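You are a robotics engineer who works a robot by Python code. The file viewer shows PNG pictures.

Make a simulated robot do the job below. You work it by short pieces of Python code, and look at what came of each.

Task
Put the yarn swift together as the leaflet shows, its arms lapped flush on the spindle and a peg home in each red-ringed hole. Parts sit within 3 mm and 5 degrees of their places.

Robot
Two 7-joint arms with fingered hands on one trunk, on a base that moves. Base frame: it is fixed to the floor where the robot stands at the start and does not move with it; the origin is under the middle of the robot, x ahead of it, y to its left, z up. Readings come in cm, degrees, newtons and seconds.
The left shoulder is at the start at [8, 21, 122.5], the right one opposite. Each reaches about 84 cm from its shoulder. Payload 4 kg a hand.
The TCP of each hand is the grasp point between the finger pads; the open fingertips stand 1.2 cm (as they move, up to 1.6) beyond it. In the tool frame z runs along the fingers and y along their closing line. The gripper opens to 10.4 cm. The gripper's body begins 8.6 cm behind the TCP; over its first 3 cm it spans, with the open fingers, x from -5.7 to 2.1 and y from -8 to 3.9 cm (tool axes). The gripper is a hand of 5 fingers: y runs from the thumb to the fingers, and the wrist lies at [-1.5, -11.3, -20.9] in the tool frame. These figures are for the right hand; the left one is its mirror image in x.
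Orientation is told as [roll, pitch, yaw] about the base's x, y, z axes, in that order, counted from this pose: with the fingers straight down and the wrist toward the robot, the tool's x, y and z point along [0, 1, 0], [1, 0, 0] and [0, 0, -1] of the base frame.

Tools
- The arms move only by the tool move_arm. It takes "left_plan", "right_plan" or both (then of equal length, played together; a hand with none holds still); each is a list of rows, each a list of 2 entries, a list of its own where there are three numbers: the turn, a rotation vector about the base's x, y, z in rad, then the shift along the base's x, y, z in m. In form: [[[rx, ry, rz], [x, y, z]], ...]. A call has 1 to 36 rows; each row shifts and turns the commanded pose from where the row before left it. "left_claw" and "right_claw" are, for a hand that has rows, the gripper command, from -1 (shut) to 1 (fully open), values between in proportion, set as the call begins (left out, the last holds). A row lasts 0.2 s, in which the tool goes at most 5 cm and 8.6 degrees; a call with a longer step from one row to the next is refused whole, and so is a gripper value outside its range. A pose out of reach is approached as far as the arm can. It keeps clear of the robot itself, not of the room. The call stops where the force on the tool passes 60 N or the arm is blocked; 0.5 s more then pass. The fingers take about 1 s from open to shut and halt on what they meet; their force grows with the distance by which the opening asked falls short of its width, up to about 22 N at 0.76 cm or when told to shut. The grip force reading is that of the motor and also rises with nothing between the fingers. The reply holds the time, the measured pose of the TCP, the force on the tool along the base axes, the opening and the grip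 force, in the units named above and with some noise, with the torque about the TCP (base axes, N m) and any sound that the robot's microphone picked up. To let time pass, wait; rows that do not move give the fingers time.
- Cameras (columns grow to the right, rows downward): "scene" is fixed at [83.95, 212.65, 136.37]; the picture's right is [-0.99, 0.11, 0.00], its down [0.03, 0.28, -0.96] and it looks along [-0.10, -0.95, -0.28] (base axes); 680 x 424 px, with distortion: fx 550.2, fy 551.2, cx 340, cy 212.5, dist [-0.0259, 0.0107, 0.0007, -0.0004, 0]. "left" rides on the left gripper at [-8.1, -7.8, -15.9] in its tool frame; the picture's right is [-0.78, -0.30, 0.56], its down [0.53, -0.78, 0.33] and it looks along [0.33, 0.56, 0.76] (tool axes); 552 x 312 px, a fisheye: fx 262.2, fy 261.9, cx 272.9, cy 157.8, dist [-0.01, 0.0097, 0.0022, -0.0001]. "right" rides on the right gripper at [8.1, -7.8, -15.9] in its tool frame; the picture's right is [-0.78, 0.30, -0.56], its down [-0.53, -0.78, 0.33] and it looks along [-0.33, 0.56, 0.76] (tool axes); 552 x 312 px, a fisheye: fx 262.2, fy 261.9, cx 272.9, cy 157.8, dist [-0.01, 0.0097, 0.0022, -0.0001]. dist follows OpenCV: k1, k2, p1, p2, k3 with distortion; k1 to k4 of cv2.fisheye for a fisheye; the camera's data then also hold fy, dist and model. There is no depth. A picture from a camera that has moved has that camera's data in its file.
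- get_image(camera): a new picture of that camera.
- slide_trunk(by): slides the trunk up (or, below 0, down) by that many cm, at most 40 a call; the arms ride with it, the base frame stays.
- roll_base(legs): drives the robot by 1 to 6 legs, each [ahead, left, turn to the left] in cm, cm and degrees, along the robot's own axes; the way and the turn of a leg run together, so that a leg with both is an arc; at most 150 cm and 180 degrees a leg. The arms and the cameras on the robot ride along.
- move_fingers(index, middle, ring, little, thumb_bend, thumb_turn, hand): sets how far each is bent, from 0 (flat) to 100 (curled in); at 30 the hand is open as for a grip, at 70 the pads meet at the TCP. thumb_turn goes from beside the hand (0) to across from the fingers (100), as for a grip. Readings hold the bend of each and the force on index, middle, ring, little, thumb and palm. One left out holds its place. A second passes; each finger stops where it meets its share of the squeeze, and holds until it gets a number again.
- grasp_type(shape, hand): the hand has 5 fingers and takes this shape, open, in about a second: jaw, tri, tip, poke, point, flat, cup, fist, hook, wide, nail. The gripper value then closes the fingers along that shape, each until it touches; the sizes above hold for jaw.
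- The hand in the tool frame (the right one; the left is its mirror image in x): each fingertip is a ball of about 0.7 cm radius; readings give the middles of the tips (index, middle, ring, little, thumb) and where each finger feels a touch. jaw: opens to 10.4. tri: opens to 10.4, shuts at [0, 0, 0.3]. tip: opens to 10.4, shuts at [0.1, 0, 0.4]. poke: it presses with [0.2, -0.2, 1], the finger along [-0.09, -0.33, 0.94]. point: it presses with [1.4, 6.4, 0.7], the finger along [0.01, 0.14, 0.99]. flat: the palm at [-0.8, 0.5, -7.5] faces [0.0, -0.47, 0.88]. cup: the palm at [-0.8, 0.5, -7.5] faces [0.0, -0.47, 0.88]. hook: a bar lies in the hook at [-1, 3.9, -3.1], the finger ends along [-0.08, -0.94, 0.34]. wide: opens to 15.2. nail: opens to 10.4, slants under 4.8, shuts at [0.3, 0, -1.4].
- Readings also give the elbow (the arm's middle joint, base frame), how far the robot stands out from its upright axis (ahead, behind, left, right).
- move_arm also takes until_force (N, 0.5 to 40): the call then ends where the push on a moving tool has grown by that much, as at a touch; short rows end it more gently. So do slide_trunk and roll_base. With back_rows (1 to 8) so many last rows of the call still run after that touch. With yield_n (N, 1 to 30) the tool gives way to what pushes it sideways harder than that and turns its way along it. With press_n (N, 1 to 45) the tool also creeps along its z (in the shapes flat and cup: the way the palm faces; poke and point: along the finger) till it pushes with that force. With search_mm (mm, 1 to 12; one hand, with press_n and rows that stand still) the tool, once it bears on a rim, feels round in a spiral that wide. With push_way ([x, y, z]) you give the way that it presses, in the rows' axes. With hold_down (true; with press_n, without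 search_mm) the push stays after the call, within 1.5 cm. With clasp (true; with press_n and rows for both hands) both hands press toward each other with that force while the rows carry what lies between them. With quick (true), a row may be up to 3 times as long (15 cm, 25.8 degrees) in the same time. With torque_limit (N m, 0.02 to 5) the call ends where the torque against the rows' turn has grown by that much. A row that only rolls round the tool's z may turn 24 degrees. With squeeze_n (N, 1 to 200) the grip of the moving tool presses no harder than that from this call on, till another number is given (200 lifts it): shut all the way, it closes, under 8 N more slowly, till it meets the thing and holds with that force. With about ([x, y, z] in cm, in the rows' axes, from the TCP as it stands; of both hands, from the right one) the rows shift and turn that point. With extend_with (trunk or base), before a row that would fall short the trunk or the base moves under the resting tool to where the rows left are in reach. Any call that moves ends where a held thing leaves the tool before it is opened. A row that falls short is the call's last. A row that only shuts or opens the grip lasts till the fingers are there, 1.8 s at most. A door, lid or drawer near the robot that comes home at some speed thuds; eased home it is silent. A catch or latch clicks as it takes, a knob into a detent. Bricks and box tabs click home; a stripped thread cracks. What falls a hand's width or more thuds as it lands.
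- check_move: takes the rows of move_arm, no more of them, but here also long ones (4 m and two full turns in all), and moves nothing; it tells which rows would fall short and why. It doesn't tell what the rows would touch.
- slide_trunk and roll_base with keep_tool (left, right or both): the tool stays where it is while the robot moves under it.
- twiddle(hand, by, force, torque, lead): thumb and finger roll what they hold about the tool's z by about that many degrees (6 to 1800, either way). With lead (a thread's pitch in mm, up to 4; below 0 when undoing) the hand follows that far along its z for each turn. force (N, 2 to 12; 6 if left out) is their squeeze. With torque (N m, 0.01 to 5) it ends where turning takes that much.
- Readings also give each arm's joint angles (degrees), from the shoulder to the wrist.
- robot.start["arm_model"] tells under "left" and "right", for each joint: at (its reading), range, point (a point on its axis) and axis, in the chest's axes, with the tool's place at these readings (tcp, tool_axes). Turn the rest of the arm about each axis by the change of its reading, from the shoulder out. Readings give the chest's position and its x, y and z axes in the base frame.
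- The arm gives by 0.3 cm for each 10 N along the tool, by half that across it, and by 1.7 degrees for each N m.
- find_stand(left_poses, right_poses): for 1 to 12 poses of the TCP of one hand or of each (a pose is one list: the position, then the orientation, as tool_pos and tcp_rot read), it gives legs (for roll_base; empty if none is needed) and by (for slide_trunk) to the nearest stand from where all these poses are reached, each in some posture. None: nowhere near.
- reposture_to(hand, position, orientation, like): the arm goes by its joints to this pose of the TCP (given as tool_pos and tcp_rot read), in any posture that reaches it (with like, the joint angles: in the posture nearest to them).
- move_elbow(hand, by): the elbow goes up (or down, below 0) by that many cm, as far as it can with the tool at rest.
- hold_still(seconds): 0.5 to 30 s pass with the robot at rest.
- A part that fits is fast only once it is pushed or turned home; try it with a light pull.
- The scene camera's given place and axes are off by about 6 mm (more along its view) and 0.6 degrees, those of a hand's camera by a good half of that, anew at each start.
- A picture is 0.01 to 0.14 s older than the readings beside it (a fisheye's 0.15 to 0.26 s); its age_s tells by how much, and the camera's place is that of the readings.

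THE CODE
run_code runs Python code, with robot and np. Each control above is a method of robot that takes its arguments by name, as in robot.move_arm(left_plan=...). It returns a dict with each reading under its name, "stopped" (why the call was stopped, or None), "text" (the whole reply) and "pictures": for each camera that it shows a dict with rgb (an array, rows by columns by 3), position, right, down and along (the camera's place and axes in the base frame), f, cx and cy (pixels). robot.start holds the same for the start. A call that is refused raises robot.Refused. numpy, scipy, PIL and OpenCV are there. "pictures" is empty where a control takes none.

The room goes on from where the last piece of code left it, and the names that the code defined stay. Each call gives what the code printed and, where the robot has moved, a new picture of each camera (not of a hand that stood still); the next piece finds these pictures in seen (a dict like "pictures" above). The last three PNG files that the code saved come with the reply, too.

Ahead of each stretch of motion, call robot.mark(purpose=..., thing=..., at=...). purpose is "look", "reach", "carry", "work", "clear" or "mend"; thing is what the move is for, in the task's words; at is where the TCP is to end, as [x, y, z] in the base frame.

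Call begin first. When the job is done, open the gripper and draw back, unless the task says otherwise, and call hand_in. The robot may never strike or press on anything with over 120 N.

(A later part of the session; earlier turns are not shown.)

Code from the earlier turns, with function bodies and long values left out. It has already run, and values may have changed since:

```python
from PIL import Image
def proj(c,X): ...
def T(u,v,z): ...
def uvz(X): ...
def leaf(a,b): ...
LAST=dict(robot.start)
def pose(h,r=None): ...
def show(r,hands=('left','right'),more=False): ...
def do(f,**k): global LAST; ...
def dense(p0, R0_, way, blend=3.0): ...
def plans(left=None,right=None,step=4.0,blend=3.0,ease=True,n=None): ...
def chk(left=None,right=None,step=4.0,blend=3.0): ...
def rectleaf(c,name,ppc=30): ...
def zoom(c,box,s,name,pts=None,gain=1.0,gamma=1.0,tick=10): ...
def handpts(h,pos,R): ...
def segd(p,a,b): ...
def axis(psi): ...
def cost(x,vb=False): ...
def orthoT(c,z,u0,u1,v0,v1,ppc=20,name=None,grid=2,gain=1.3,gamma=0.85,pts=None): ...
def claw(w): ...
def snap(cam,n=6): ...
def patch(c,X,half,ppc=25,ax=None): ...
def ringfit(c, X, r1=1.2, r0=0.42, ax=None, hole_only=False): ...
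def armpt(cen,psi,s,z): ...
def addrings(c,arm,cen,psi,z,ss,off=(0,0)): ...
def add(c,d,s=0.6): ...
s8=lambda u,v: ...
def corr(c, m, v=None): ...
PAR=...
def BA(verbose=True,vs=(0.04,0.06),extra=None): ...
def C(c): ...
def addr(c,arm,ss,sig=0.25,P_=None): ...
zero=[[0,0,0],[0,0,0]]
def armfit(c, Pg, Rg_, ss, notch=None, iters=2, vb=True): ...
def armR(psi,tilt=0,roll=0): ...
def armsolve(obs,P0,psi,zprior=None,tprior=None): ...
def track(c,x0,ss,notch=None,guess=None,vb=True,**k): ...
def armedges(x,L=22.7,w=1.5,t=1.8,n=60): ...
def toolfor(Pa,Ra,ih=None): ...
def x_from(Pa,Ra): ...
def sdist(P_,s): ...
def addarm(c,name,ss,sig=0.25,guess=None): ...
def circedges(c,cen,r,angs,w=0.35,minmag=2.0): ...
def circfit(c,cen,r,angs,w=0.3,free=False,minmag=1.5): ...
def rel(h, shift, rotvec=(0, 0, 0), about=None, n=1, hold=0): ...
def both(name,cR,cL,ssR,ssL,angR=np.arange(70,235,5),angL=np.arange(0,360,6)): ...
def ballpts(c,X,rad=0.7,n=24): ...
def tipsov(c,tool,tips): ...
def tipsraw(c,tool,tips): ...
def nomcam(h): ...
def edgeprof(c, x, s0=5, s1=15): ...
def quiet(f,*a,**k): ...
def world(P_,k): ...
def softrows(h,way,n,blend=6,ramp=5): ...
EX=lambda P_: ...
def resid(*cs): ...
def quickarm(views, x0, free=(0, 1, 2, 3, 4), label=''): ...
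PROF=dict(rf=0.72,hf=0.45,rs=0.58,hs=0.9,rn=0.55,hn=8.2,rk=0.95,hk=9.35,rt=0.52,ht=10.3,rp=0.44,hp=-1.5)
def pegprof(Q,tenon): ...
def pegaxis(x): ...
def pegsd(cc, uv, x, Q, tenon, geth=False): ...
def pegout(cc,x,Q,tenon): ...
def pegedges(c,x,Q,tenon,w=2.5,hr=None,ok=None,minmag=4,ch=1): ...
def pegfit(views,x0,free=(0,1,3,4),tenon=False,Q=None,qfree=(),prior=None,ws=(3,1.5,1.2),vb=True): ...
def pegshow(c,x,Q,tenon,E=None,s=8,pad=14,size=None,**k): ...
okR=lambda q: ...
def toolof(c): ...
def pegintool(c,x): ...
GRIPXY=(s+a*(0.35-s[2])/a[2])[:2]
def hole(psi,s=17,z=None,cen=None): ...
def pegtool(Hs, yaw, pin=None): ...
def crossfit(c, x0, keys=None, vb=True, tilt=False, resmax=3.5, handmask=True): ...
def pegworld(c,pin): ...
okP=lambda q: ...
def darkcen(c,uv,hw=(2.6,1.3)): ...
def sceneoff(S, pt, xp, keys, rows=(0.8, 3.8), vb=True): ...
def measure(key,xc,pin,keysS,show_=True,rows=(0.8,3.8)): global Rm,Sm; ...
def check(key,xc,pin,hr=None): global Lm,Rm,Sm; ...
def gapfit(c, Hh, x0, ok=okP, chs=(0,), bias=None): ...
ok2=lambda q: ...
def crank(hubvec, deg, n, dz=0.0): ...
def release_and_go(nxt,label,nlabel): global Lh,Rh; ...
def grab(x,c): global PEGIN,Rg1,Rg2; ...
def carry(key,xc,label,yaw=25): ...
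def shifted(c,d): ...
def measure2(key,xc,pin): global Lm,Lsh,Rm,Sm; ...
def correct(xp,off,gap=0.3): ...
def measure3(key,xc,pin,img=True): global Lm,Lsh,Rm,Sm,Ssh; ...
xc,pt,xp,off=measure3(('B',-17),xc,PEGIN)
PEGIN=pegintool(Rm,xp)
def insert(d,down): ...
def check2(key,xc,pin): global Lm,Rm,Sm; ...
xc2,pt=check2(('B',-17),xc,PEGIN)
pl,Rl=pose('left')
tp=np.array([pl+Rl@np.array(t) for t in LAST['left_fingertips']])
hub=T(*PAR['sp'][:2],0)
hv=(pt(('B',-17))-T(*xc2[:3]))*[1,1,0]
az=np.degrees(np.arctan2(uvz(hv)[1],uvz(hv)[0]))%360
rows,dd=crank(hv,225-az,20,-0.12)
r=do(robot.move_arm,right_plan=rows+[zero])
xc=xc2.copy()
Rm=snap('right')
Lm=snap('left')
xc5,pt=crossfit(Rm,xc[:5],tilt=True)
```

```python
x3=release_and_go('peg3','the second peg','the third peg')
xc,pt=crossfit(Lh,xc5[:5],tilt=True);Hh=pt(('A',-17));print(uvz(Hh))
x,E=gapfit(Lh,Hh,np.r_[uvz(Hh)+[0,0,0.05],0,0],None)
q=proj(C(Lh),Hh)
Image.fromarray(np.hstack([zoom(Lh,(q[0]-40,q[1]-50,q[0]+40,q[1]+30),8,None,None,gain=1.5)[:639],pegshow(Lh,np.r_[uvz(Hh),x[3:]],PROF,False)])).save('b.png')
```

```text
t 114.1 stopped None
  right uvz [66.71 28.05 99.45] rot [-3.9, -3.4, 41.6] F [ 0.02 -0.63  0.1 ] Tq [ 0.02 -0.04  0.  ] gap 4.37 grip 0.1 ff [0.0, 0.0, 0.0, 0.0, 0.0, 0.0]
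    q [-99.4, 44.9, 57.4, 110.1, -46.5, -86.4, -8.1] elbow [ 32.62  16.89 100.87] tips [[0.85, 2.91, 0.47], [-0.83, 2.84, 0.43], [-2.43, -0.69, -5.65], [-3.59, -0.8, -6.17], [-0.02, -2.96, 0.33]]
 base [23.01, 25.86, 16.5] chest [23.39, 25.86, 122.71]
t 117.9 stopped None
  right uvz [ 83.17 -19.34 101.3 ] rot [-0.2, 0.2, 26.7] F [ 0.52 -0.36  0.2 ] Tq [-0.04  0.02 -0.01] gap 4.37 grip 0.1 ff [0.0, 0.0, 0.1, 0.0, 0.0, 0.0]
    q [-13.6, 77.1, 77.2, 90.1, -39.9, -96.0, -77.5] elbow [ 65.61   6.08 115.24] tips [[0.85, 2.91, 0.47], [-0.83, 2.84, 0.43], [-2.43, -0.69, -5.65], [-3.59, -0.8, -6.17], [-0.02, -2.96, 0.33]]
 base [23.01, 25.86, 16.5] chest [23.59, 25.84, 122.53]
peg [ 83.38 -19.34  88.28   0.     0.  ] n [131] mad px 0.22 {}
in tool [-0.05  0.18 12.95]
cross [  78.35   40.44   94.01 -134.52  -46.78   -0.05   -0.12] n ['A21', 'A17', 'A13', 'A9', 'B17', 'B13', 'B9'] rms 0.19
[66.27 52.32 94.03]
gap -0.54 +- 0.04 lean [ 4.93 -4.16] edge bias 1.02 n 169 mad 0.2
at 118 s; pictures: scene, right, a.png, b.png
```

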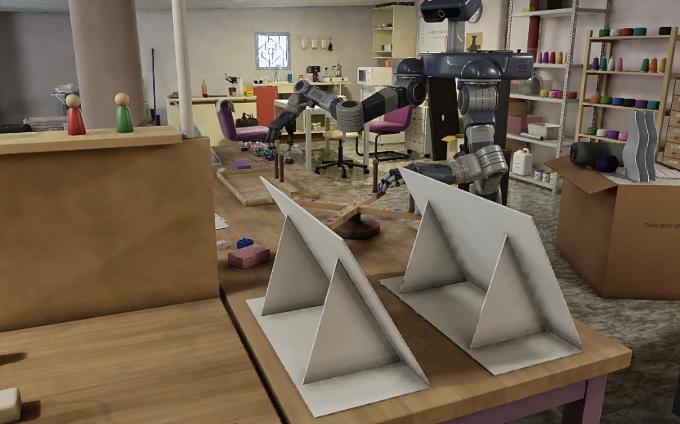

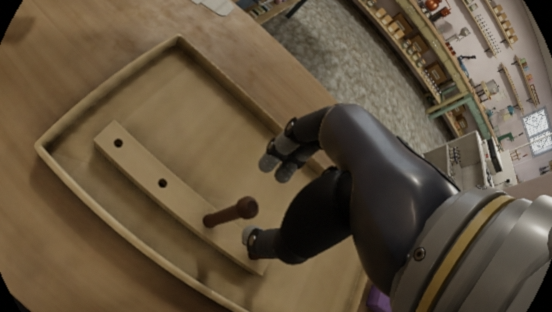

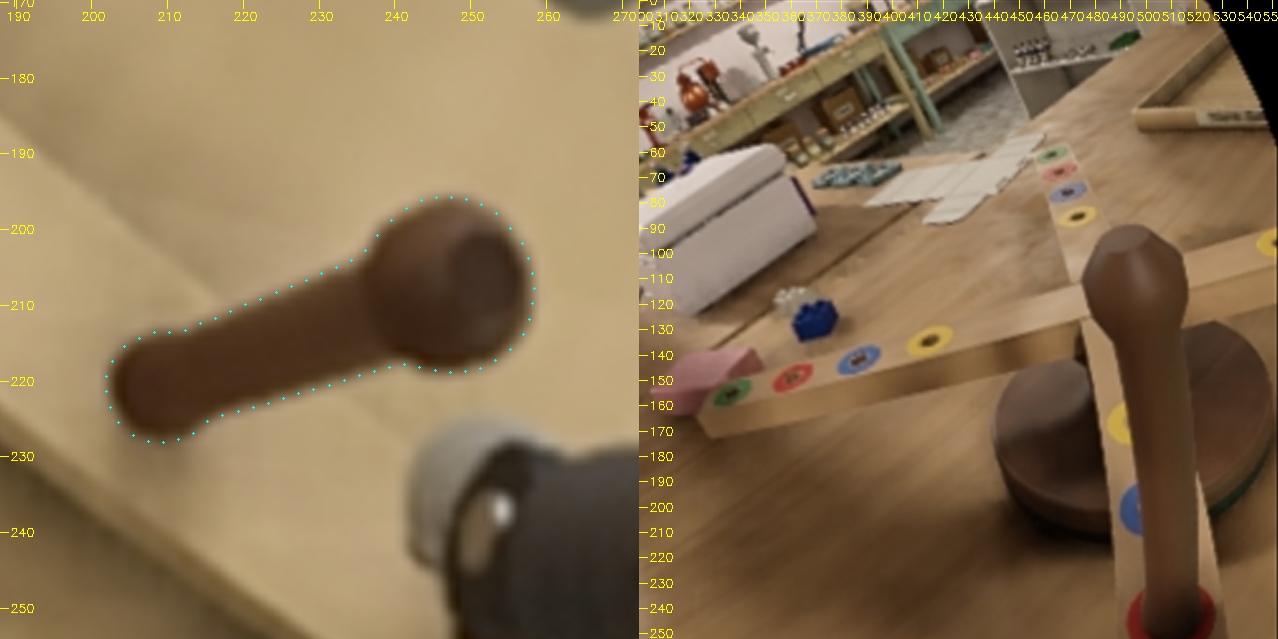

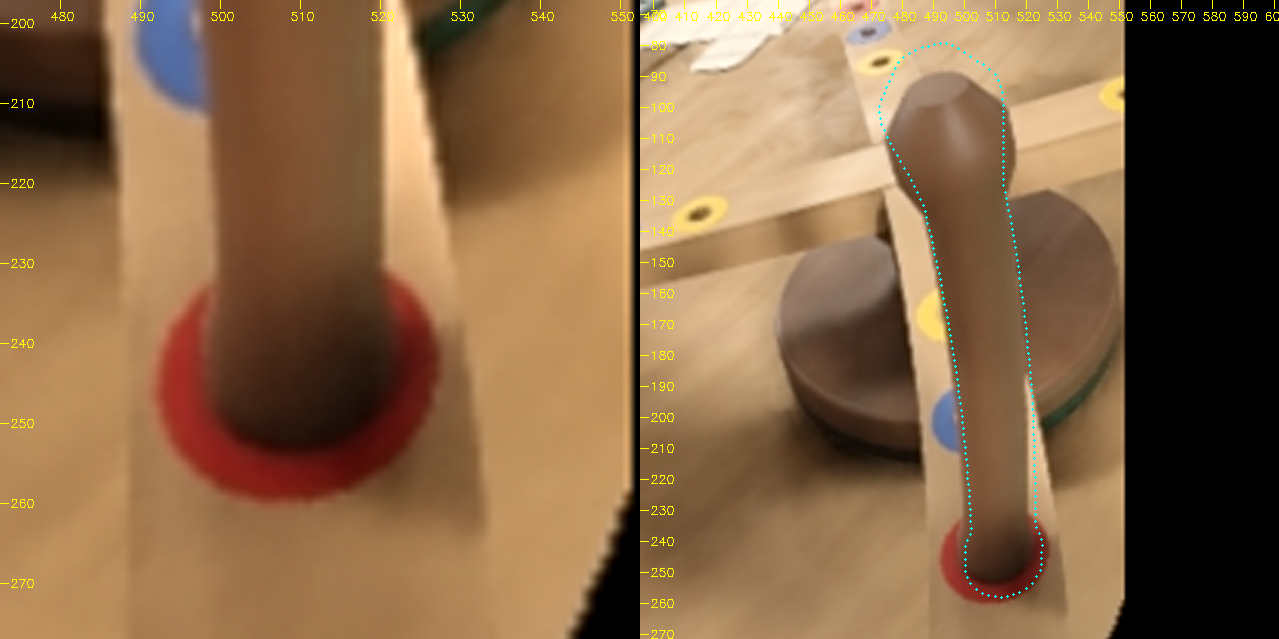

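```python
def grab(x,c,sq=8.5):
    global Rg1,Rg2,PEGIN
    p,Rr=toolof(c);G=T(x[0],x[1],x[2]+5.35);d=G-(p+Rr@np.r_[GRIPXY,0.35]);print('move',uvz(d))
    pm,Rm_=pose('right')
    rows=plans(right=[(pm+d*[1,1,0.3],Rm_),(pm+d,Rm_)],step=2.2)['right_plan']+[zero]
    r=do(robot.move_arm,right_plan=rows,right_claw=claw(3.2));show(r,['right'])
    Rg1=snap('right');x,_,E=pegfit([(Rg1,dict(ok=okR,hr=[(-2,6)]))],x,free=(0,1))
    p,Rr=toolof(Rg1);d=T(x[0],x[1],x[2]+5.35)-(p+Rr@np.r_[GRIPXY,0.35]);print('left over',uvz(d));d[2]=0
    rows=(rel('right',d) if np.linalg.norm(d)>0.1 else [zero])+[zero]*5
    r=do(robot.move_arm,right_plan=rows,right_claw=-1,squeeze_n=sq);show(r,['right'],True)
    if r['right_finger forces'][4]<0.65*sq: r=do(robot.hold_still,seconds=0.5);show(r,['right'],True)
    Rg2=snap('right');x,_,E=pegfit([(Rg2,dict(ok=okR))],x,free=(0,1,3,4),prior=lambda z:z[3:]/1.5)
    PEGIN=pegintool(Rg2,x);print(PEGIN)
    zoom(Rg2,(210,150,320,250),7,'a.png',pegout(C(Rg2),x,PROF,False)[0][::2],gain=1.8,gamma=0.8)
    return x
x3=grab(x3,Rh)
# hub known: only the directions are needed from the left camera
def crossdir(c,psiA,psiB,keys,guess=None):
    cc=C(c);hubL=np.array([78.79,40.13,93.82]);out={}
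    for k in keys:
        psi=psiA if k[0]=='A' else psiB;X0=armpt(hubL[:2],psi,sdist(PAR,k[1]),hubL[2]);uv,X,rr,res=ringfit(cc,X0)
        d=(uvz(X)-hubL)*np.sign(k[1]);out[k]=(round(np.degrees(np.arctan2(-d[0],d[1])),2),round(np.hypot(*d[:2]),2),round(res,1))
    print(out);return out
o=crossdir(Lh,-134.5,-46,[('A',21),('A',17),('A',13),('A',9),('B',21),('B',17),('B',13),('B',9)])
```

```text
move [-0.09 -0.19 -7.25]
t 119.4 stopped None
  right uvz [ 82.9  -19.55  94.12] rot [-0.2, 0.2, 26.7] F [-0.49 -0.59  0.2 ] Tq [-0.    0.05 -0.01] gap 3.19 grip 0.1 ff [0.1, 0.0, 0.1, 0.0, 0.0, 0.1]
peg [ 83.18 -19.29  88.28   0.     0.  ] n [69] mad px 0.15 {}
left over [-0.    0.08 -0.09]
t 121.9 stopped None
  right uvz [ 82.92 -19.57  94.16] rot [-0.3, 0.1, 26.7] F [ 0.1  -0.03  0.6 ] Tq [-0.01 -0.01  0.01] gap 0.43 grip 8.2 ff [6.8, 2.6, 0.0, 0.0, 6.4, 0.0]
    q [-14.6, 69.3, 84.1, 88.5, -32.6, -89.0, -80.7] elbow [ 64.16   5.93 111.74] tips [[0.91, 1.43, 0.48], [-0.87, 0.37, 0.31], [-2.56, -0.57, -6.36], [-3.66, -0.69, -6.96], [-0.07, -0.82, 0.3]]
 base [23.01, 25.86, 16.5] chest [23.52, 25.81, 122.65]
peg [ 83.31 -19.38  88.28  -0.61   4.43] n [59] mad px 0.11 {}
(array([0.06, 0.41, 5.83]), array([ 0.07,  0.  , -1.  ]))
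{('A', 21): (np.float64(-134.78), np.float64(20.99), np.float64(1.1)), ('A', 17): (np.float64(-134.88), np.float64(16.82), np.float64(1.2)), ('A', 13): (np.float64(-134.89), np.float64(12.96), np.float64(1.9)), ('A', 9): (np.float64(-135.95), np.float64(8.79), np.float64(1.2)), ('B', 21): (np.float64(-45.96), np.float64(21.0), np.float64(3.9)), ('B', 17): (np.float64(-45.89), np.float64(17.0), np.float64(3.0)), ('B', 13): (np.float64(-45.87), np.float64(12.98), np.float64(3.2)), ('B', 9): (np.float64(-45.43), np.float64(8.98), np.float64(1.4))}
at 122 s; pictures: scene, right, a.png
```

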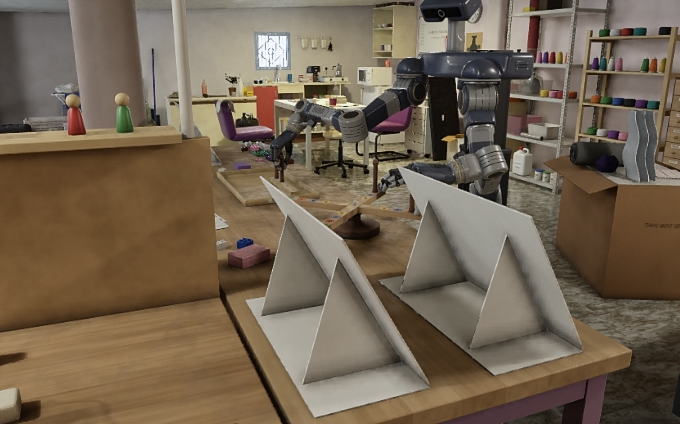

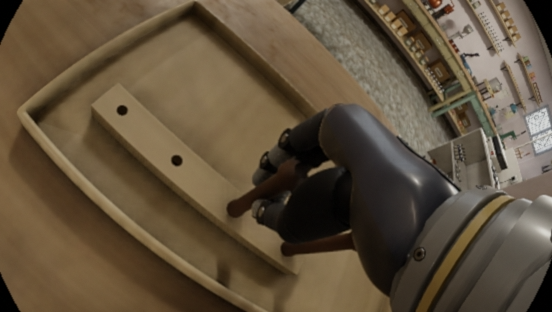

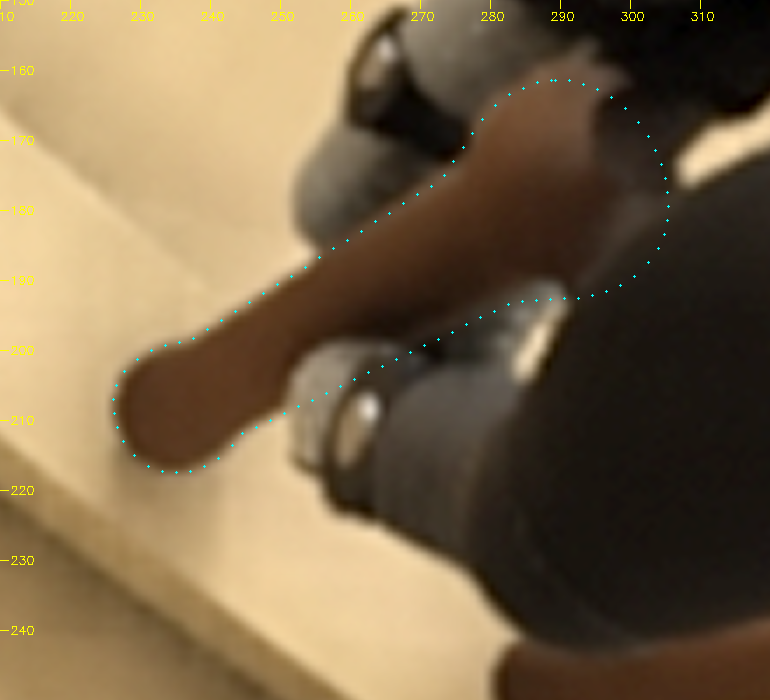

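```python
GRIPXY=np.array([-0.03,0.22])
robot.mark(purpose='mend',thing='the third peg, gripped off centre',at=list(pose('right')[0].round(1)))
p,Rr=pose('right');d=0.17*Rr[:,0]+0.05*Rr[:,1];d[2]=0
r=do(robot.move_arm,right_plan=[zero]+rel('right',d)+[zero]*2,right_claw=claw(2.2));show(r,['right'],True)
Rg1=snap('right');x,_,E=pegfit([(Rg1,dict(ok=okR))],[83.25,-19.33,88.28,0,0],free=(0,1,3,4),prior=lambda z:z[3:]/1.0)
s,a=pegintool(Rg1,x);g_=(s+a*(0.35-s[2])/a[2])[:2];print('peg at grip height',g_)
zoom(Rg1,(210,150,320,250),7,'a.png',pegout(C(Rg1),x,PROF,False)[0][::2],gain=1.8,gamma=0.8);
```

```text
t 123.6 stopped None
  right uvz [ 82.85 -19.47  94.06] rot [-0.3, 0.1, 26.7] F [-0.44 -0.08 -0.5 ] Tq [-0.02 -0.01  0.04] gap 2.23 grip 0.1 ff [0.0, 0.0, 0.1, 0.0, 0.0, 0.0]
    q [-14.8, 69.3, 84.2, 88.6, -32.5, -88.9, -80.7] elbow [ 64.57   6.2  112.1 ] tips [[0.96, 1.89, 0.43], [-0.84, 1.78, 0.43], [-2.4, -0.74, -5.46], [-3.6, -0.83, -6.18], [0.05, -1.81, 0.29]]
 base [23.01, 25.86, 16.5] chest [23.52, 25.82, 122.65]
peg [ 83.21 -19.29  88.28  -0.08  -0.11] n [70] mad px 0.07 {}
peg at grip height [-0.07  0.36]
at 124 s; pictures: scene, right, a.png
```

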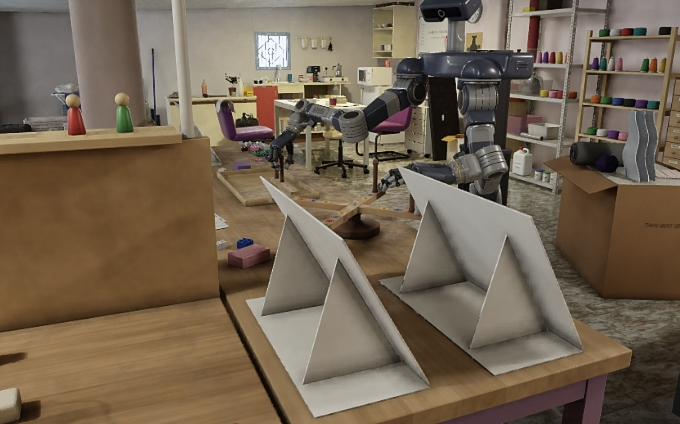

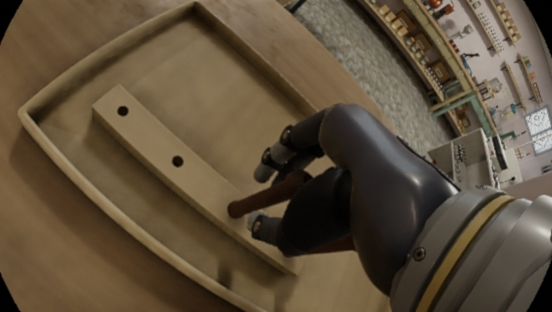

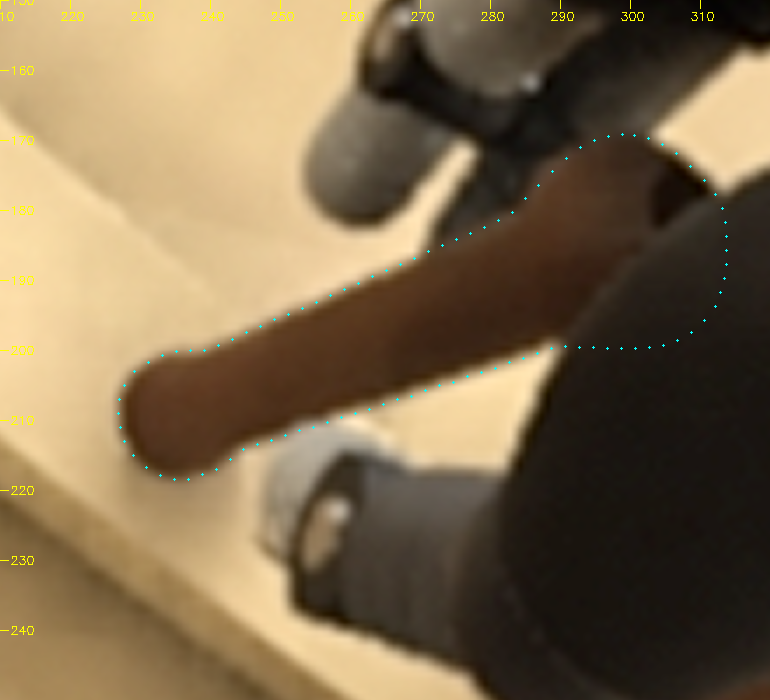

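```python
p,Rr=pose('right');d=0.12*Rr[:,1];d[2]=0
r=do(robot.move_arm,right_plan=rel('right',d)+[zero]*5,right_claw=-1,squeeze_n=10.5);show(r,['right'],True)
if r['right_finger forces'][4]<7: r=do(robot.hold_still,seconds=0.5);show(r,['right'],True)
Rg2=snap('right');x,_,E=pegfit([(Rg2,dict(ok=okR))],x,free=(0,1,3,4),prior=lambda z:z[3:]/1.5)
PEGIN=pegintool(Rg2,x);print(PEGIN)
zoom(Rg2,(210,150,320,250),7,'a.png',pegout(C(Rg2),x,PROF,False)[0][::2],gain=1.8,gamma=0.8);
```

```text
t 125.3 stopped None
  right uvz [ 83.05 -19.36  94.25] rot [-0.3, 0.1, 26.7] F [ 0.25  0.13 -0.3 ] Tq [ 0.03 -0.02  0.02] gap 0.44 grip 7.1 ff [3.4, 5.3, 0.0, 0.0, 6.3, 0.0]
    q [-14.7, 69.4, 84.0, 88.4, -32.6, -88.8, -80.4] elbow [ 64.57   6.2  112.1 ] tips [[0.95, 0.7, 0.44], [-0.89, 1.14, 0.39], [-2.38, -0.72, -6.13], [-3.64, -0.8, -6.72], [0.01, -0.96, 0.32]]
 base [23.01, 25.86, 16.5] chest [23.52, 25.81, 122.65]
t 125.8 stopped None
  right uvz [ 83.05 -19.36  94.26] rot [-0.3, 0.1, 26.7] F [-0.45  1.28  0.1 ] Tq [ 0.02  0.04 -0.03] gap 0.44 grip 7.0 ff [3.3, 5.4, 0.0, 0.0, 6.2, 0.0]
    q [-14.7, 69.4, 84.0, 88.4, -32.6, -88.8, -80.4] elbow [ 64.57   6.2  112.1 ] tips [[0.95, 0.7, 0.44], [-0.89, 1.14, 0.39], [-2.35, -0.63, -6.46], [-3.58, -0.75, -6.94], [0.05, -1.12, 0.32]]
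 base [23.01, 25.86, 16.5] chest [23.52, 25.81, 122.65]
peg [ 83.24 -19.23  88.28   0.16  -0.23] n [62] mad px 0.09 {}
(array([-0.01,  0.19,  5.86]), array([-0.01,  0.  , -1.  ]))
at 126 s; pictures: scene, right, a.png
```

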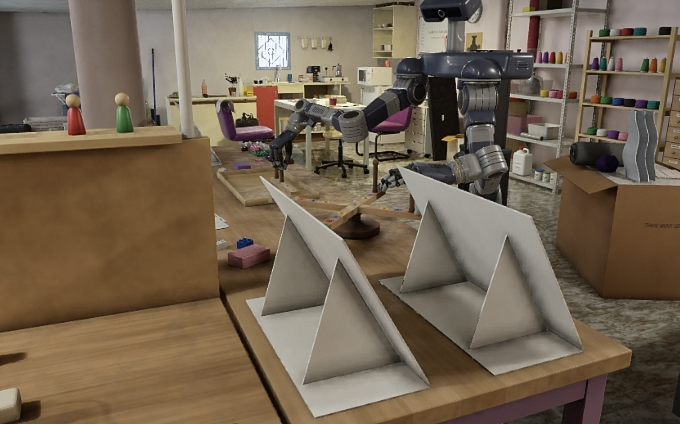

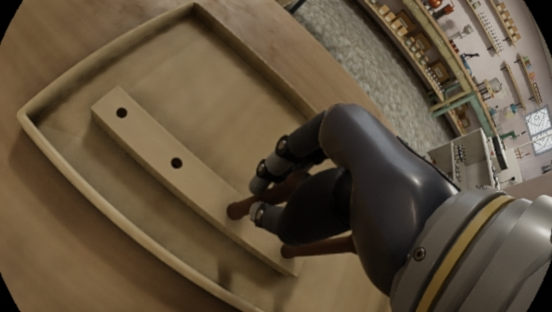

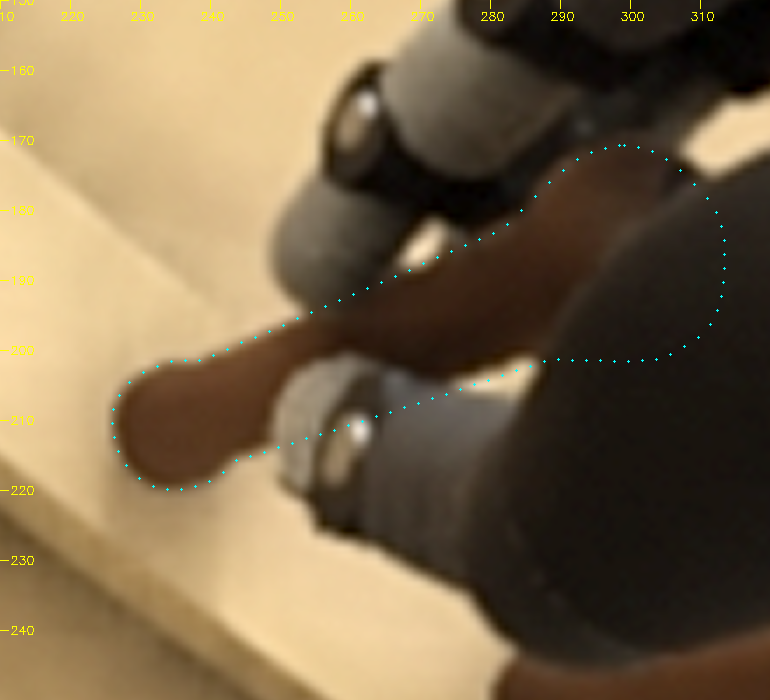

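```python
def carry(key,xc,label,yaw=25):
    psi=xc[3] if key[0]=='A' else xc[4];Hh=hole(psi,key[1]);hov=pegtool(Hh+T(0.1,0,2.2),yaw);p,Rr=pose('right')
    way=[(p+[0,0,4.2],Rr),(p+T(1.5,9,8.0),Rr),(hov[0]+T(-0.7,-4,1.2),hov[1]),hov]
    robot.mark(purpose='carry',thing=label,at=list((hov[0]-[0,0,2.2]).round(1)))
    L=np.linalg.norm(hov[0]-p)+8;r=do(robot.move_arm,right_plan=softrows('right',way,int(L/4.2)+6,blend=2.0,ramp=4)+[zero]*2);show(r,['right'],True)
def measure4(key,xc,pin):
    global Rm,Lm,Sm,Lsh
    Rm=snap('right');Lm=snap('left',8);Sm=snap('scene',5)
    xr,pt=crossfit(Rm,xc[:5]);Hh=pt(key)
    sg=int(np.sign(key[1]));ks=[(key[0],sg*s) for s in(9,13,17,21)];dd=[]
    for k in ks:
        uv,X,rr,res=ringfit(C(Lm),pt(k)+T(-0.15,-0.17,0))
        if res<3 and 1.1<rr<1.35: dd.append((k[1],*(uv-proj(C(Lm),pt(k)))))
    dd=np.array(dd);print('left residuals',dd.tolist() and dd);w=1/(1+(np.abs(dd[:,0])-17)**2/8);sh=np.average(dd[:,1:],0,w)
    Lsh=dict(Lm);Lsh['cx']+=sh[0];Lsh['cy']+=sh[1];x0=pegworld(Rm,pin)
    xp,_,E=pegfit([(Rm,dict(ok=okP))],x0,tenon=True,prior=lambda z:(z[3:]-x0[3:])/0.7,vb=False)
    tip=lambda x:T(*x[:3])+pegaxis(x)*PROF['hp'];print('right only: off',uvz(Hh-tip(xp)),xp[3:])
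    xq,_,E=pegfit([(Rm,dict(ok=okP)),(Lsh,dict(hr=[(-2,4.0)]))],xp,free=(0,1,2,3,4),tenon=True,prior=lambda z:np.r_[(z[3:]-x0[3:])/0.7,(z[2]-x0[2])/0.2])
    print('both: off',uvz(Hh-tip(xq)))
    q=proj(C(Lsh),Hh);s=proj(C(Sm),Hh)
    t1=zoom(Rm,(205,180,265,240),8,None,np.r_[pegout(C(Rm),xq,PROF,True)[0][::2],[proj(C(Rm),Hh)]],gain=1.6,gamma=0.8)
    t2=zoom(Lm,(q[0]-28,q[1]-45,q[0]+22,q[1]+15),8,None,np.r_[pegout(C(Lsh),xq,PROF,True)[0][::2],[q]],gain=1.2)
    t3=zoom(Sm,(s[0]-15,s[1]-27,s[0]+15,s[1]+8),13.72,None,np.r_[pegout(C(Sm),xq,PROF,True)[0][::2],[s]],gain=1.4)
    Image.fromarray(np.hstack([t1[:479],t2[:479],t3[:479]])).save('a.png')
    return xr,pt,xq,Hh-tip(xq)
xc=np.array([78.84,40.33,93.87,-134.85,-45.9])
carry(('A',17),xc,'the third peg')
xc,pt,xp,off=measure4(('A',17),xc,PEGIN)
```

```text
max step 3.447296759412292 1.4516899149790672
t 130.2 stopped None
  right uvz [ 90.69  28.41 101.7 ] rot [-0.1, 0.1, 41.1] F [-0.2  -0.67 -0.1 ] Tq [-0.03 -0.    0.  ] gap 0.42 grip 7.6 ff [3.0, 6.0, 0.0, 0.0, 6.4, 0.1]
    q [-57.9, 78.0, 68.1, 60.5, -54.1, -68.1, -23.7] elbow [ 51.82  22.53 115.68] tips [[0.95, 0.7, 0.44], [-0.89, 1.14, 0.39], [-2.52, -0.37, -6.57], [-3.73, -0.6, -7.09], [0.05, -1.12, 0.32]]
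 base [23.01, 25.86, 16.5] chest [23.45, 25.91, 122.63]
cross [  78.81   40.13   93.87 -134.7   -45.7    -0.07    0.15] n ['A13', 'A9', 'B21', 'B17', 'B13', 'B9', 'B-9'] rms 0.06
left residuals [[13.    0.46 -0.08]]
right only: off [ 0.06  0.02 -0.39] [0.29 1.07]
peg [90.8  28.22 95.81  1.95  0.66] n [47, 68] mad px 0.12 {}
both: off [ 0.1   0.01 -0.46]
at 130 s; pictures: scene, right, a.png
```

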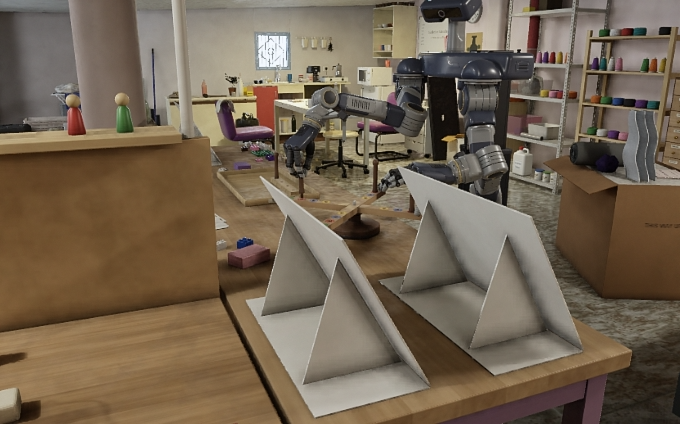

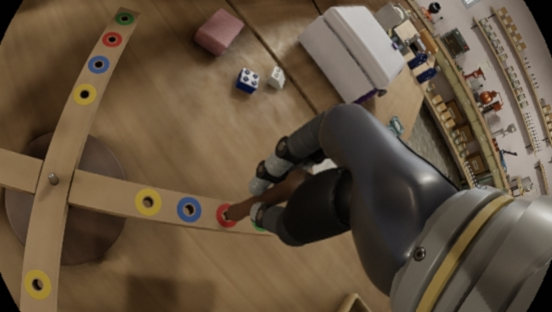

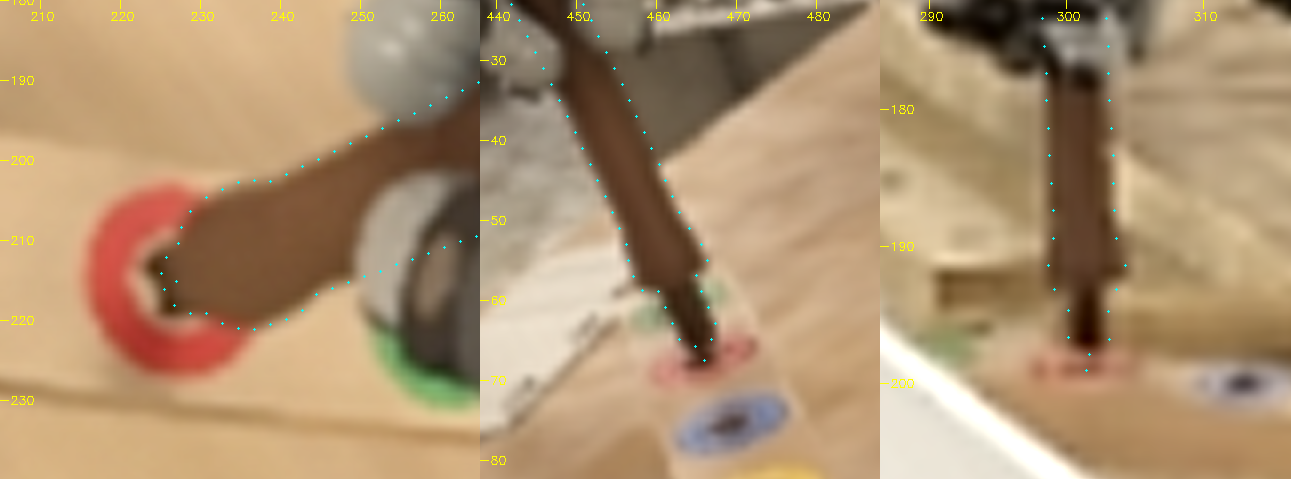

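```python
PEGIN=pegintool(Rm,xp)
robot.mark(purpose='carry',thing='the third peg, into its red-ringed hole',at=list((pose('right')[0]+[0,0,-2.05]).round(1)))
r=do(robot.move_arm,right_plan=rel('right',T(0.07,0.01,-0.2))+rel('right',[0,0,-1.85],n=8)+[zero],until_force=2.2);show(r,['right'],True)
xc2,pt=check2(('A',17),xc,PEGIN)
```

```text
t 132.4 stopped None
  right uvz [90.92 28.45 99.86] rot [-0.1, 0.1, 41.1] F [-0.16  0.15  1.  ] Tq [-0.01  0.04 -0.03] gap 0.42 grip 7.5 ff [3.0, 6.0, 0.1, 0.0, 6.6, 0.1]
    q [-57.7, 75.9, 68.6, 59.6, -52.7, -66.0, -23.4] elbow [ 51.42  22.46 115.09] tips [[0.95, 0.7, 0.44], [-0.89, 1.14, 0.39], [-2.52, -0.37, -6.57], [-3.73, -0.6, -7.09], [-0.06, -1.1, 0.29]]
 base [23.01, 25.86, 16.5] chest [23.44, 25.91, 122.63]
cross [  79.08   40.22   93.83 -134.8   -45.89   -0.19   -0.03] n ['A13', 'A9', 'B21', 'B17', 'B13', 'B9'] rms 0.04
cross [  78.8    40.12   93.76 -134.96  -45.59    0.39    0.5 ] n ['A13', 'B13', 'B9'] rms 0.01
hole [91.1  28.28 93.77] shoulder by hand [91.15 28.37 93.85  1.9   0.64]
gap -0.02 +- 0.06 lean [2.43 1.41] edge bias -0.12 n 65 mad 0.13
at 132 s; pictures: scene, right, a.png
```

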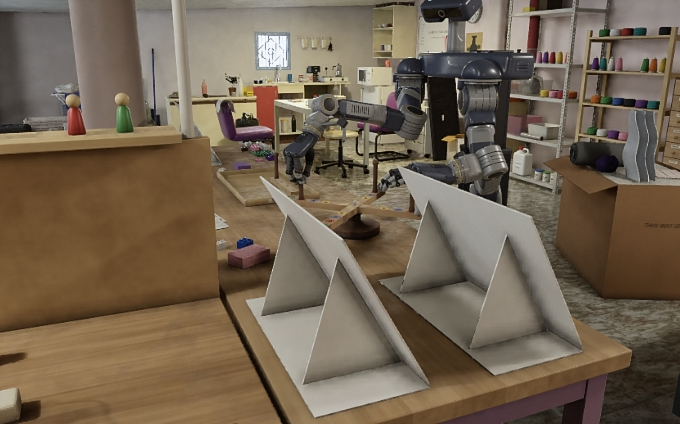

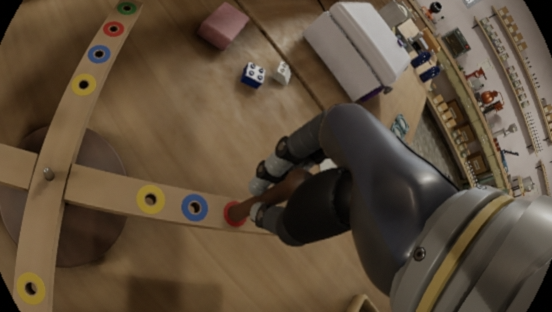

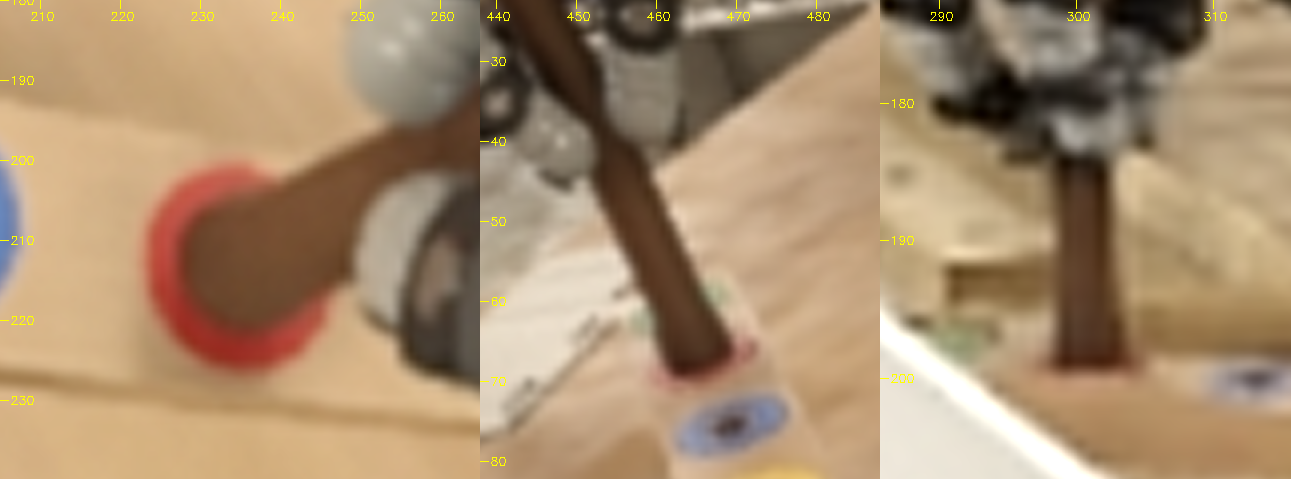

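```python
pl,Rl=pose('left');g=np.array([(x,y,z) for x in(-2.4,5.8) for y in np.linspace(-6.8,7.4,8) for z in np.linspace(-12.9,1.1,8)])@Rl.T+pl
m=g[:,2]<106;print('left hand min r',np.linalg.norm((g-hub)[m,:2],axis=1).min(),'camera',uvz(Lm['position']),np.linalg.norm((Lm['position']-hub)[:2]))
hv=(pt(('A',17))-T(*xc2[:3]))*[1,1,0];az=np.degrees(np.arctan2(uvz(hv)[1],uvz(hv)[0]))%360;print(az)
rows,dd=crank(hv,225-az,20,0.0)
if np.linalg.norm((g-hub)[m,:2],axis=1).min()>19.5:
    robot.mark(purpose='work',thing='the swift, turned to bring the last red-ringed hole within reach',at=list((pose('right')[0]+dd).round(1)))
    r=do(robot.move_arm,right_plan=rows+[zero]);show(r,['right'],True)
    xc=xc2.copy();xc[3:5]+=225-az
    Rm=snap('right');Lm=snap('left');xc5,pt=crossfit(Rm,xc[:5],tilt=True)
    Image.fromarray(np.hstack([zoom(Rm,(205,180,265,240),8,None,None,gain=1.6,gamma=0.8)[:479],zoom(Lm,(270,0,552,282),1.70,None)[:479]])).save('a.png')
```

```text
left hand min r 19.929120630815184 camera [ 59.37  60.76 109.4 ] 28.224142274044514
315.2049433230145
t 136.8 stopped None
  right uvz [66.84 28.38 99.78] rot [-0.2, 0.1, 41.1] F [ 0.01 -0.32  0.8 ] Tq [-0.02 -0.01 -0.01] gap 0.42 grip 7.5 ff [3.2, 6.3, 0.0, 0.0, 6.5, 0.1]
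    q [-104.1, 64.6, 74.8, 108.7, -56.0, -76.4, -20.9] elbow [ 29.06  22.82 108.98] tips [[0.95, 0.7, 0.44], [-0.89, 1.14, 0.39], [-2.52, -0.37, -6.57], [-3.73, -0.6, -7.09], [-0.06, -1.1, 0.29]]
 base [23.01, 25.86, 16.5] chest [23.38, 25.95, 122.57]
cross [  78.74   40.47   93.81 -223.55 -132.44   -0.22    0.25] n ['A21', 'A13', 'A9', 'A-9', 'A-13', 'B13', 'B9', 'B-9', 'B-13'] rms 0.16
at 137 s; pictures: scene, right, a.png
```

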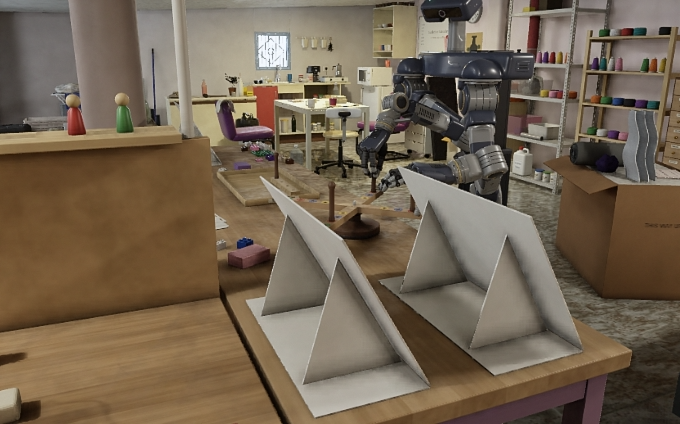

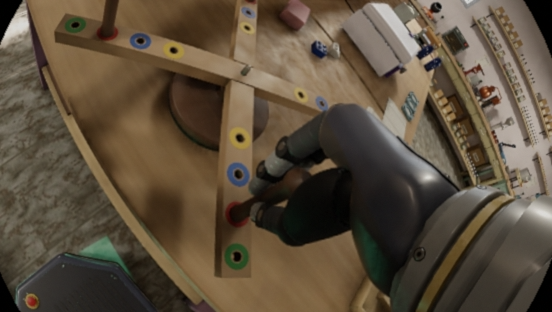

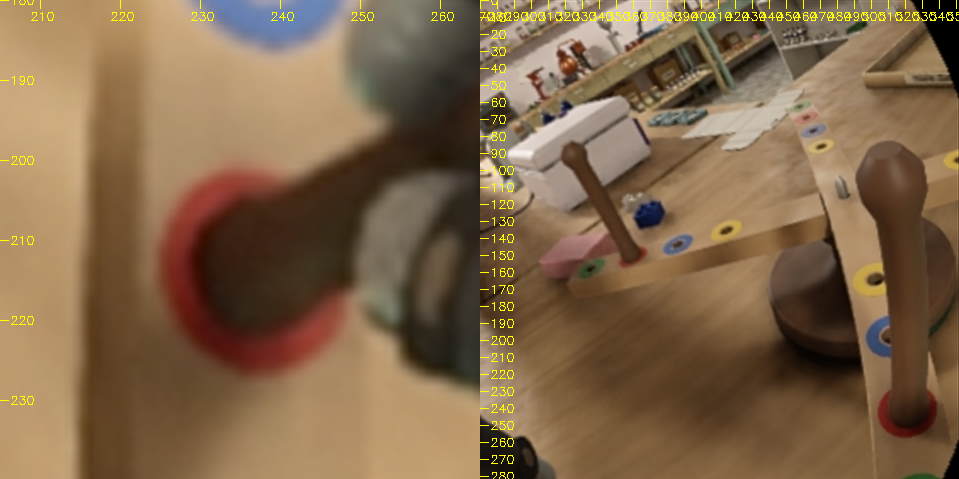

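```python
x4=release_and_go('peg4','the third peg','the fourth peg')
p,Rr=toolof(Rh);G=T(x4[0],x4[1],x4[2]+5.35);d=G-(p+Rr@np.r_[GRIPXY,0.35]);print('move',uvz(d))
if np.linalg.norm(d[:2])<0.8:
    pm,Rm_=pose('right')
    rows=plans(right=[(pm+d*[1,1,0.3],Rm_),(pm+d,Rm_)],step=2.2)['right_plan']+[zero]*2
    r=do(robot.move_arm,right_plan=rows,right_claw=claw(3.0));show(r,['right'])
    Rg1=snap('right');x,_,E=pegfit([(Rg1,dict(ok=okR))],x4,free=(0,1,3,4),prior=lambda z:z[3:]/0.5)
    s,a=pegintool(Rg1,x);g_=(s+a*(0.35-s[2])/a[2])[:2];print('peg at grip height',g_,s)
    zoom(Rg1,(210,150,320,250),7,'b.png',pegout(C(Rg1),x,PROF,False)[0][::2],gain=1.8,gamma=0.8);
o=crossdir(Lh,-223.5,-132.5,[('B',21),('B',17),('B',13),('B',9),('A',-13),('A',-9)])
```

```text
t 138.7 stopped None
  right uvz [66.84 28.38 99.76] rot [-0.1, 0.1, 41.1] F [ 0.49 -0.46  0.  ] Tq [ 0.04  0.01 -0.01] gap 4.33 grip 0.0 ff [0.0, 0.1, 0.0, 0.0, 0.1, 0.0]
    q [-104.1, 64.6, 74.9, 108.7, -55.9, -76.4, -20.9] elbow [ 29.06  22.82 108.98] tips [[0.85, 2.9, 0.37], [-0.84, 2.86, 0.41], [-2.46, -0.67, -5.62], [-3.61, -0.8, -6.31], [0.02, -2.99, 0.27]]
 base [23.01, 25.86, 16.5] chest [23.38, 25.96, 122.57]
t 143.3 stopped None
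  right uvz [ 83.23 -26.16 101.23] rot [0.0, -0.3, 26.9] F [-0.06 -0.92 -0.7 ] Tq [0. 0. 0.] gap 4.33 grip 0.1 ff [0.1, 0.1, 0.1, 0.1, 0.1, 0.1]
    q [-1.6, 83.9, 83.4, 80.0, -45.4, -92.9, -85.1] elbow [ 67.29  -0.13 118.92] tips [[0.85, 2.9, 0.37], [-0.84, 2.86, 0.41], [-2.54, -0.71, -5.5], [-3.62, -0.96, -6.29], [0.02, -2.99, 0.27]]
 base [23.01, 25.86, 16.5] chest [23.6, 25.77, 122.57]
peg [ 83.41 -26.26  88.28   0.     0.  ] n [131] mad px 0.22 {}
in tool [-0.17  0.24 12.97]
move [ 0.11 -0.13 -7.27]
t 145.2 stopped None
  right uvz [ 83.24 -26.22  93.89] rot [0.0, -0.3, 26.9] F [-0.81  0.45  0.2 ] Tq [-0.02 -0.02  0.  ] gap 2.92 grip 0.0 ff [0.1, 0.0, 0.1, 0.1, 0.0, 0.0]
peg [ 83.46 -26.26  88.28  -0.16  -0.21] n [69] mad px 0.08 {}
peg at grip height [-0.16  0.18] [-0.14  0.17  5.61]
{('B', 21): (np.float64(-132.27), np.float64(21.71), np.float64(1.1)), ('B', 17): (np.float64(-132.21), np.float64(17.42), np.float64(1.2)), ('B', 13): (np.float64(-132.26), np.float64(13.53), np.float64(1.9)), ('B', 9): (np.float64(-132.66), np.float64(9.36), np.float64(1.1)), ('A', -13): (np.float64(134.31), np.float64(13.22), np.float64(2.9)), ('A', -9): (np.float64(134.0), np.float64(9.15), np.float64(1.3))}
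at 145 s; pictures: scene, right, a.png, b.png
```

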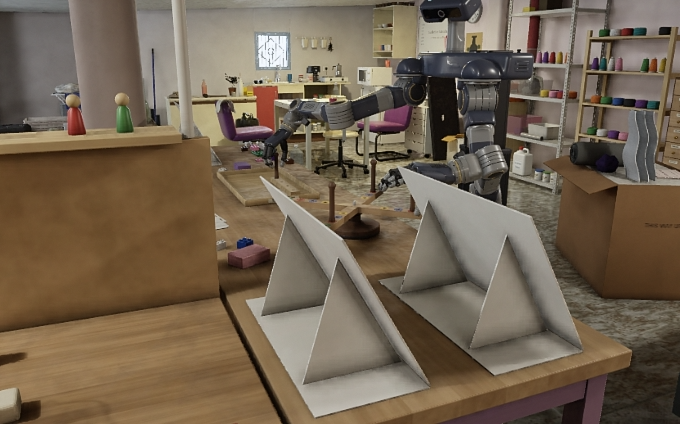

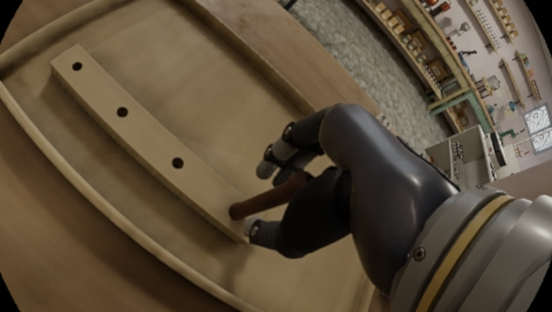

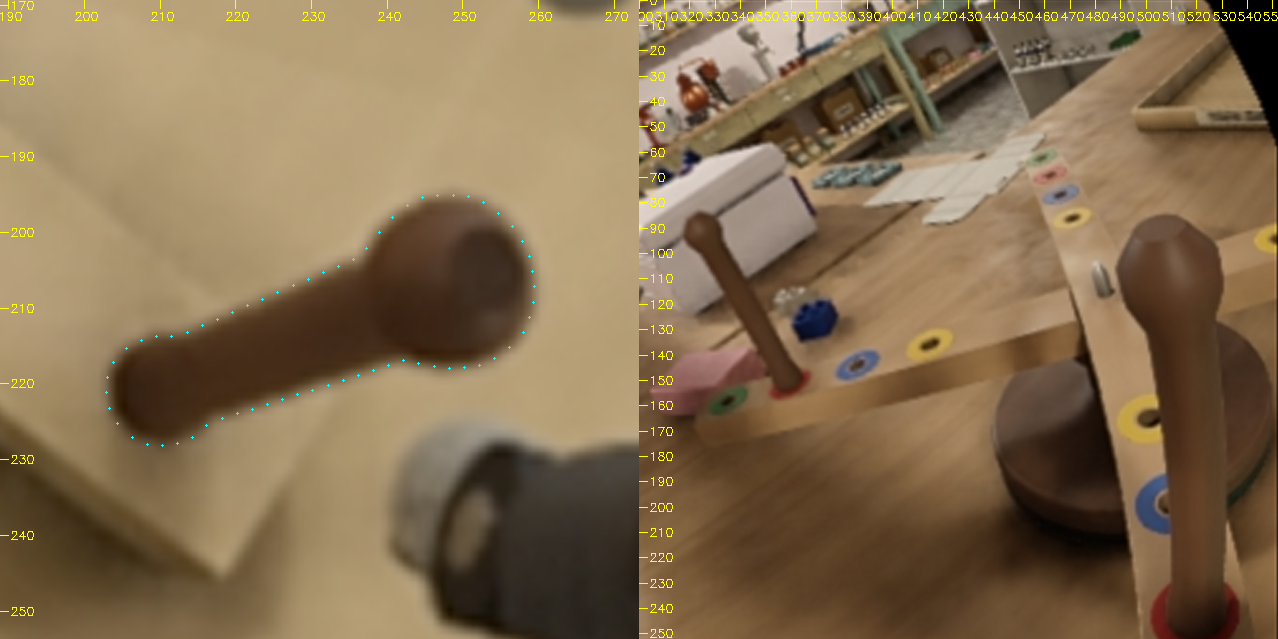

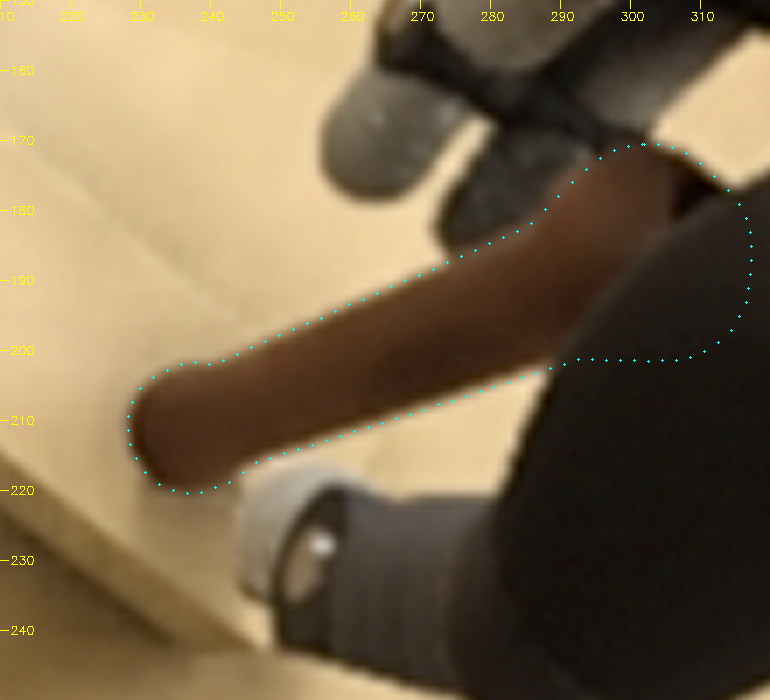

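```python
p,Rr=pose('right');d=-0.15*Rr[:,0]-0.03*Rr[:,1];d[2]=0
r=do(robot.move_arm,right_plan=rel('right',d)+[zero]*5,right_claw=-1,squeeze_n=10.5);show(r,['right'],True)
if r['right_finger forces'][4]<5: r=do(robot.hold_still,seconds=0.5);show(r,['right'],True)
Rg2=snap('right');x,_,E=pegfit([(Rg2,dict(ok=okR))],x,free=(0,1,3,4),prior=lambda z:z[3:]/1.5)
PEGIN=pegintool(Rg2,x);print(PEGIN)
ff=r['right_finger forces'];tp=r['right_fingertips']
if min(ff[:2])>0.45*max(ff[:2]) and ff[4]>5 and abs(tp[0][1]-tp[1][1])<0.6 and np.abs(x[3:]).max()<2.5:
    xc=np.array([78.84,40.33,93.87,-223.9,-132.4])
    carry(('B',17),xc,'the fourth peg')
    xc,pt,xp,off=measure4(('B',17),xc,PEGIN)
else:
    zoom(Rg2,(210,150,320,250),7,'a.png',pegout(C(Rg2),x,PROF,False)[0][::2],gain=1.8,gamma=0.8)
```

```text
t 146.9 stopped None
  right uvz [ 83.22 -26.41  93.88] rot [0.0, -0.3, 26.9] F [-0.34  0.62 -0.3 ] Tq [-0.01  0.01  0.02] gap 0.66 grip 10.4 ff [6.6, 4.5, 0.0, 0.0, 7.4, 0.1]
    q [-1.1, 76.3, 88.9, 77.4, -38.9, -86.3, -88.4] elbow [ 66.93  -0.46 115.56] tips [[0.87, 1.4, 0.39], [-0.82, 0.56, 0.31], [-2.51, -0.67, -5.92], [-3.64, -0.81, -6.56], [0.07, -0.82, 0.19]]
 base [23.01, 25.86, 16.5] chest [23.6, 25.77, 122.56]
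peg [ 83.47 -26.35  88.28   0.07   5.13] n [58] mad px 0.12 {}
(array([0.03, 0.14, 5.5 ]), array([ 0.09,  0.02, -1.  ]))
at 147 s; pictures: scene, right, a.png
```

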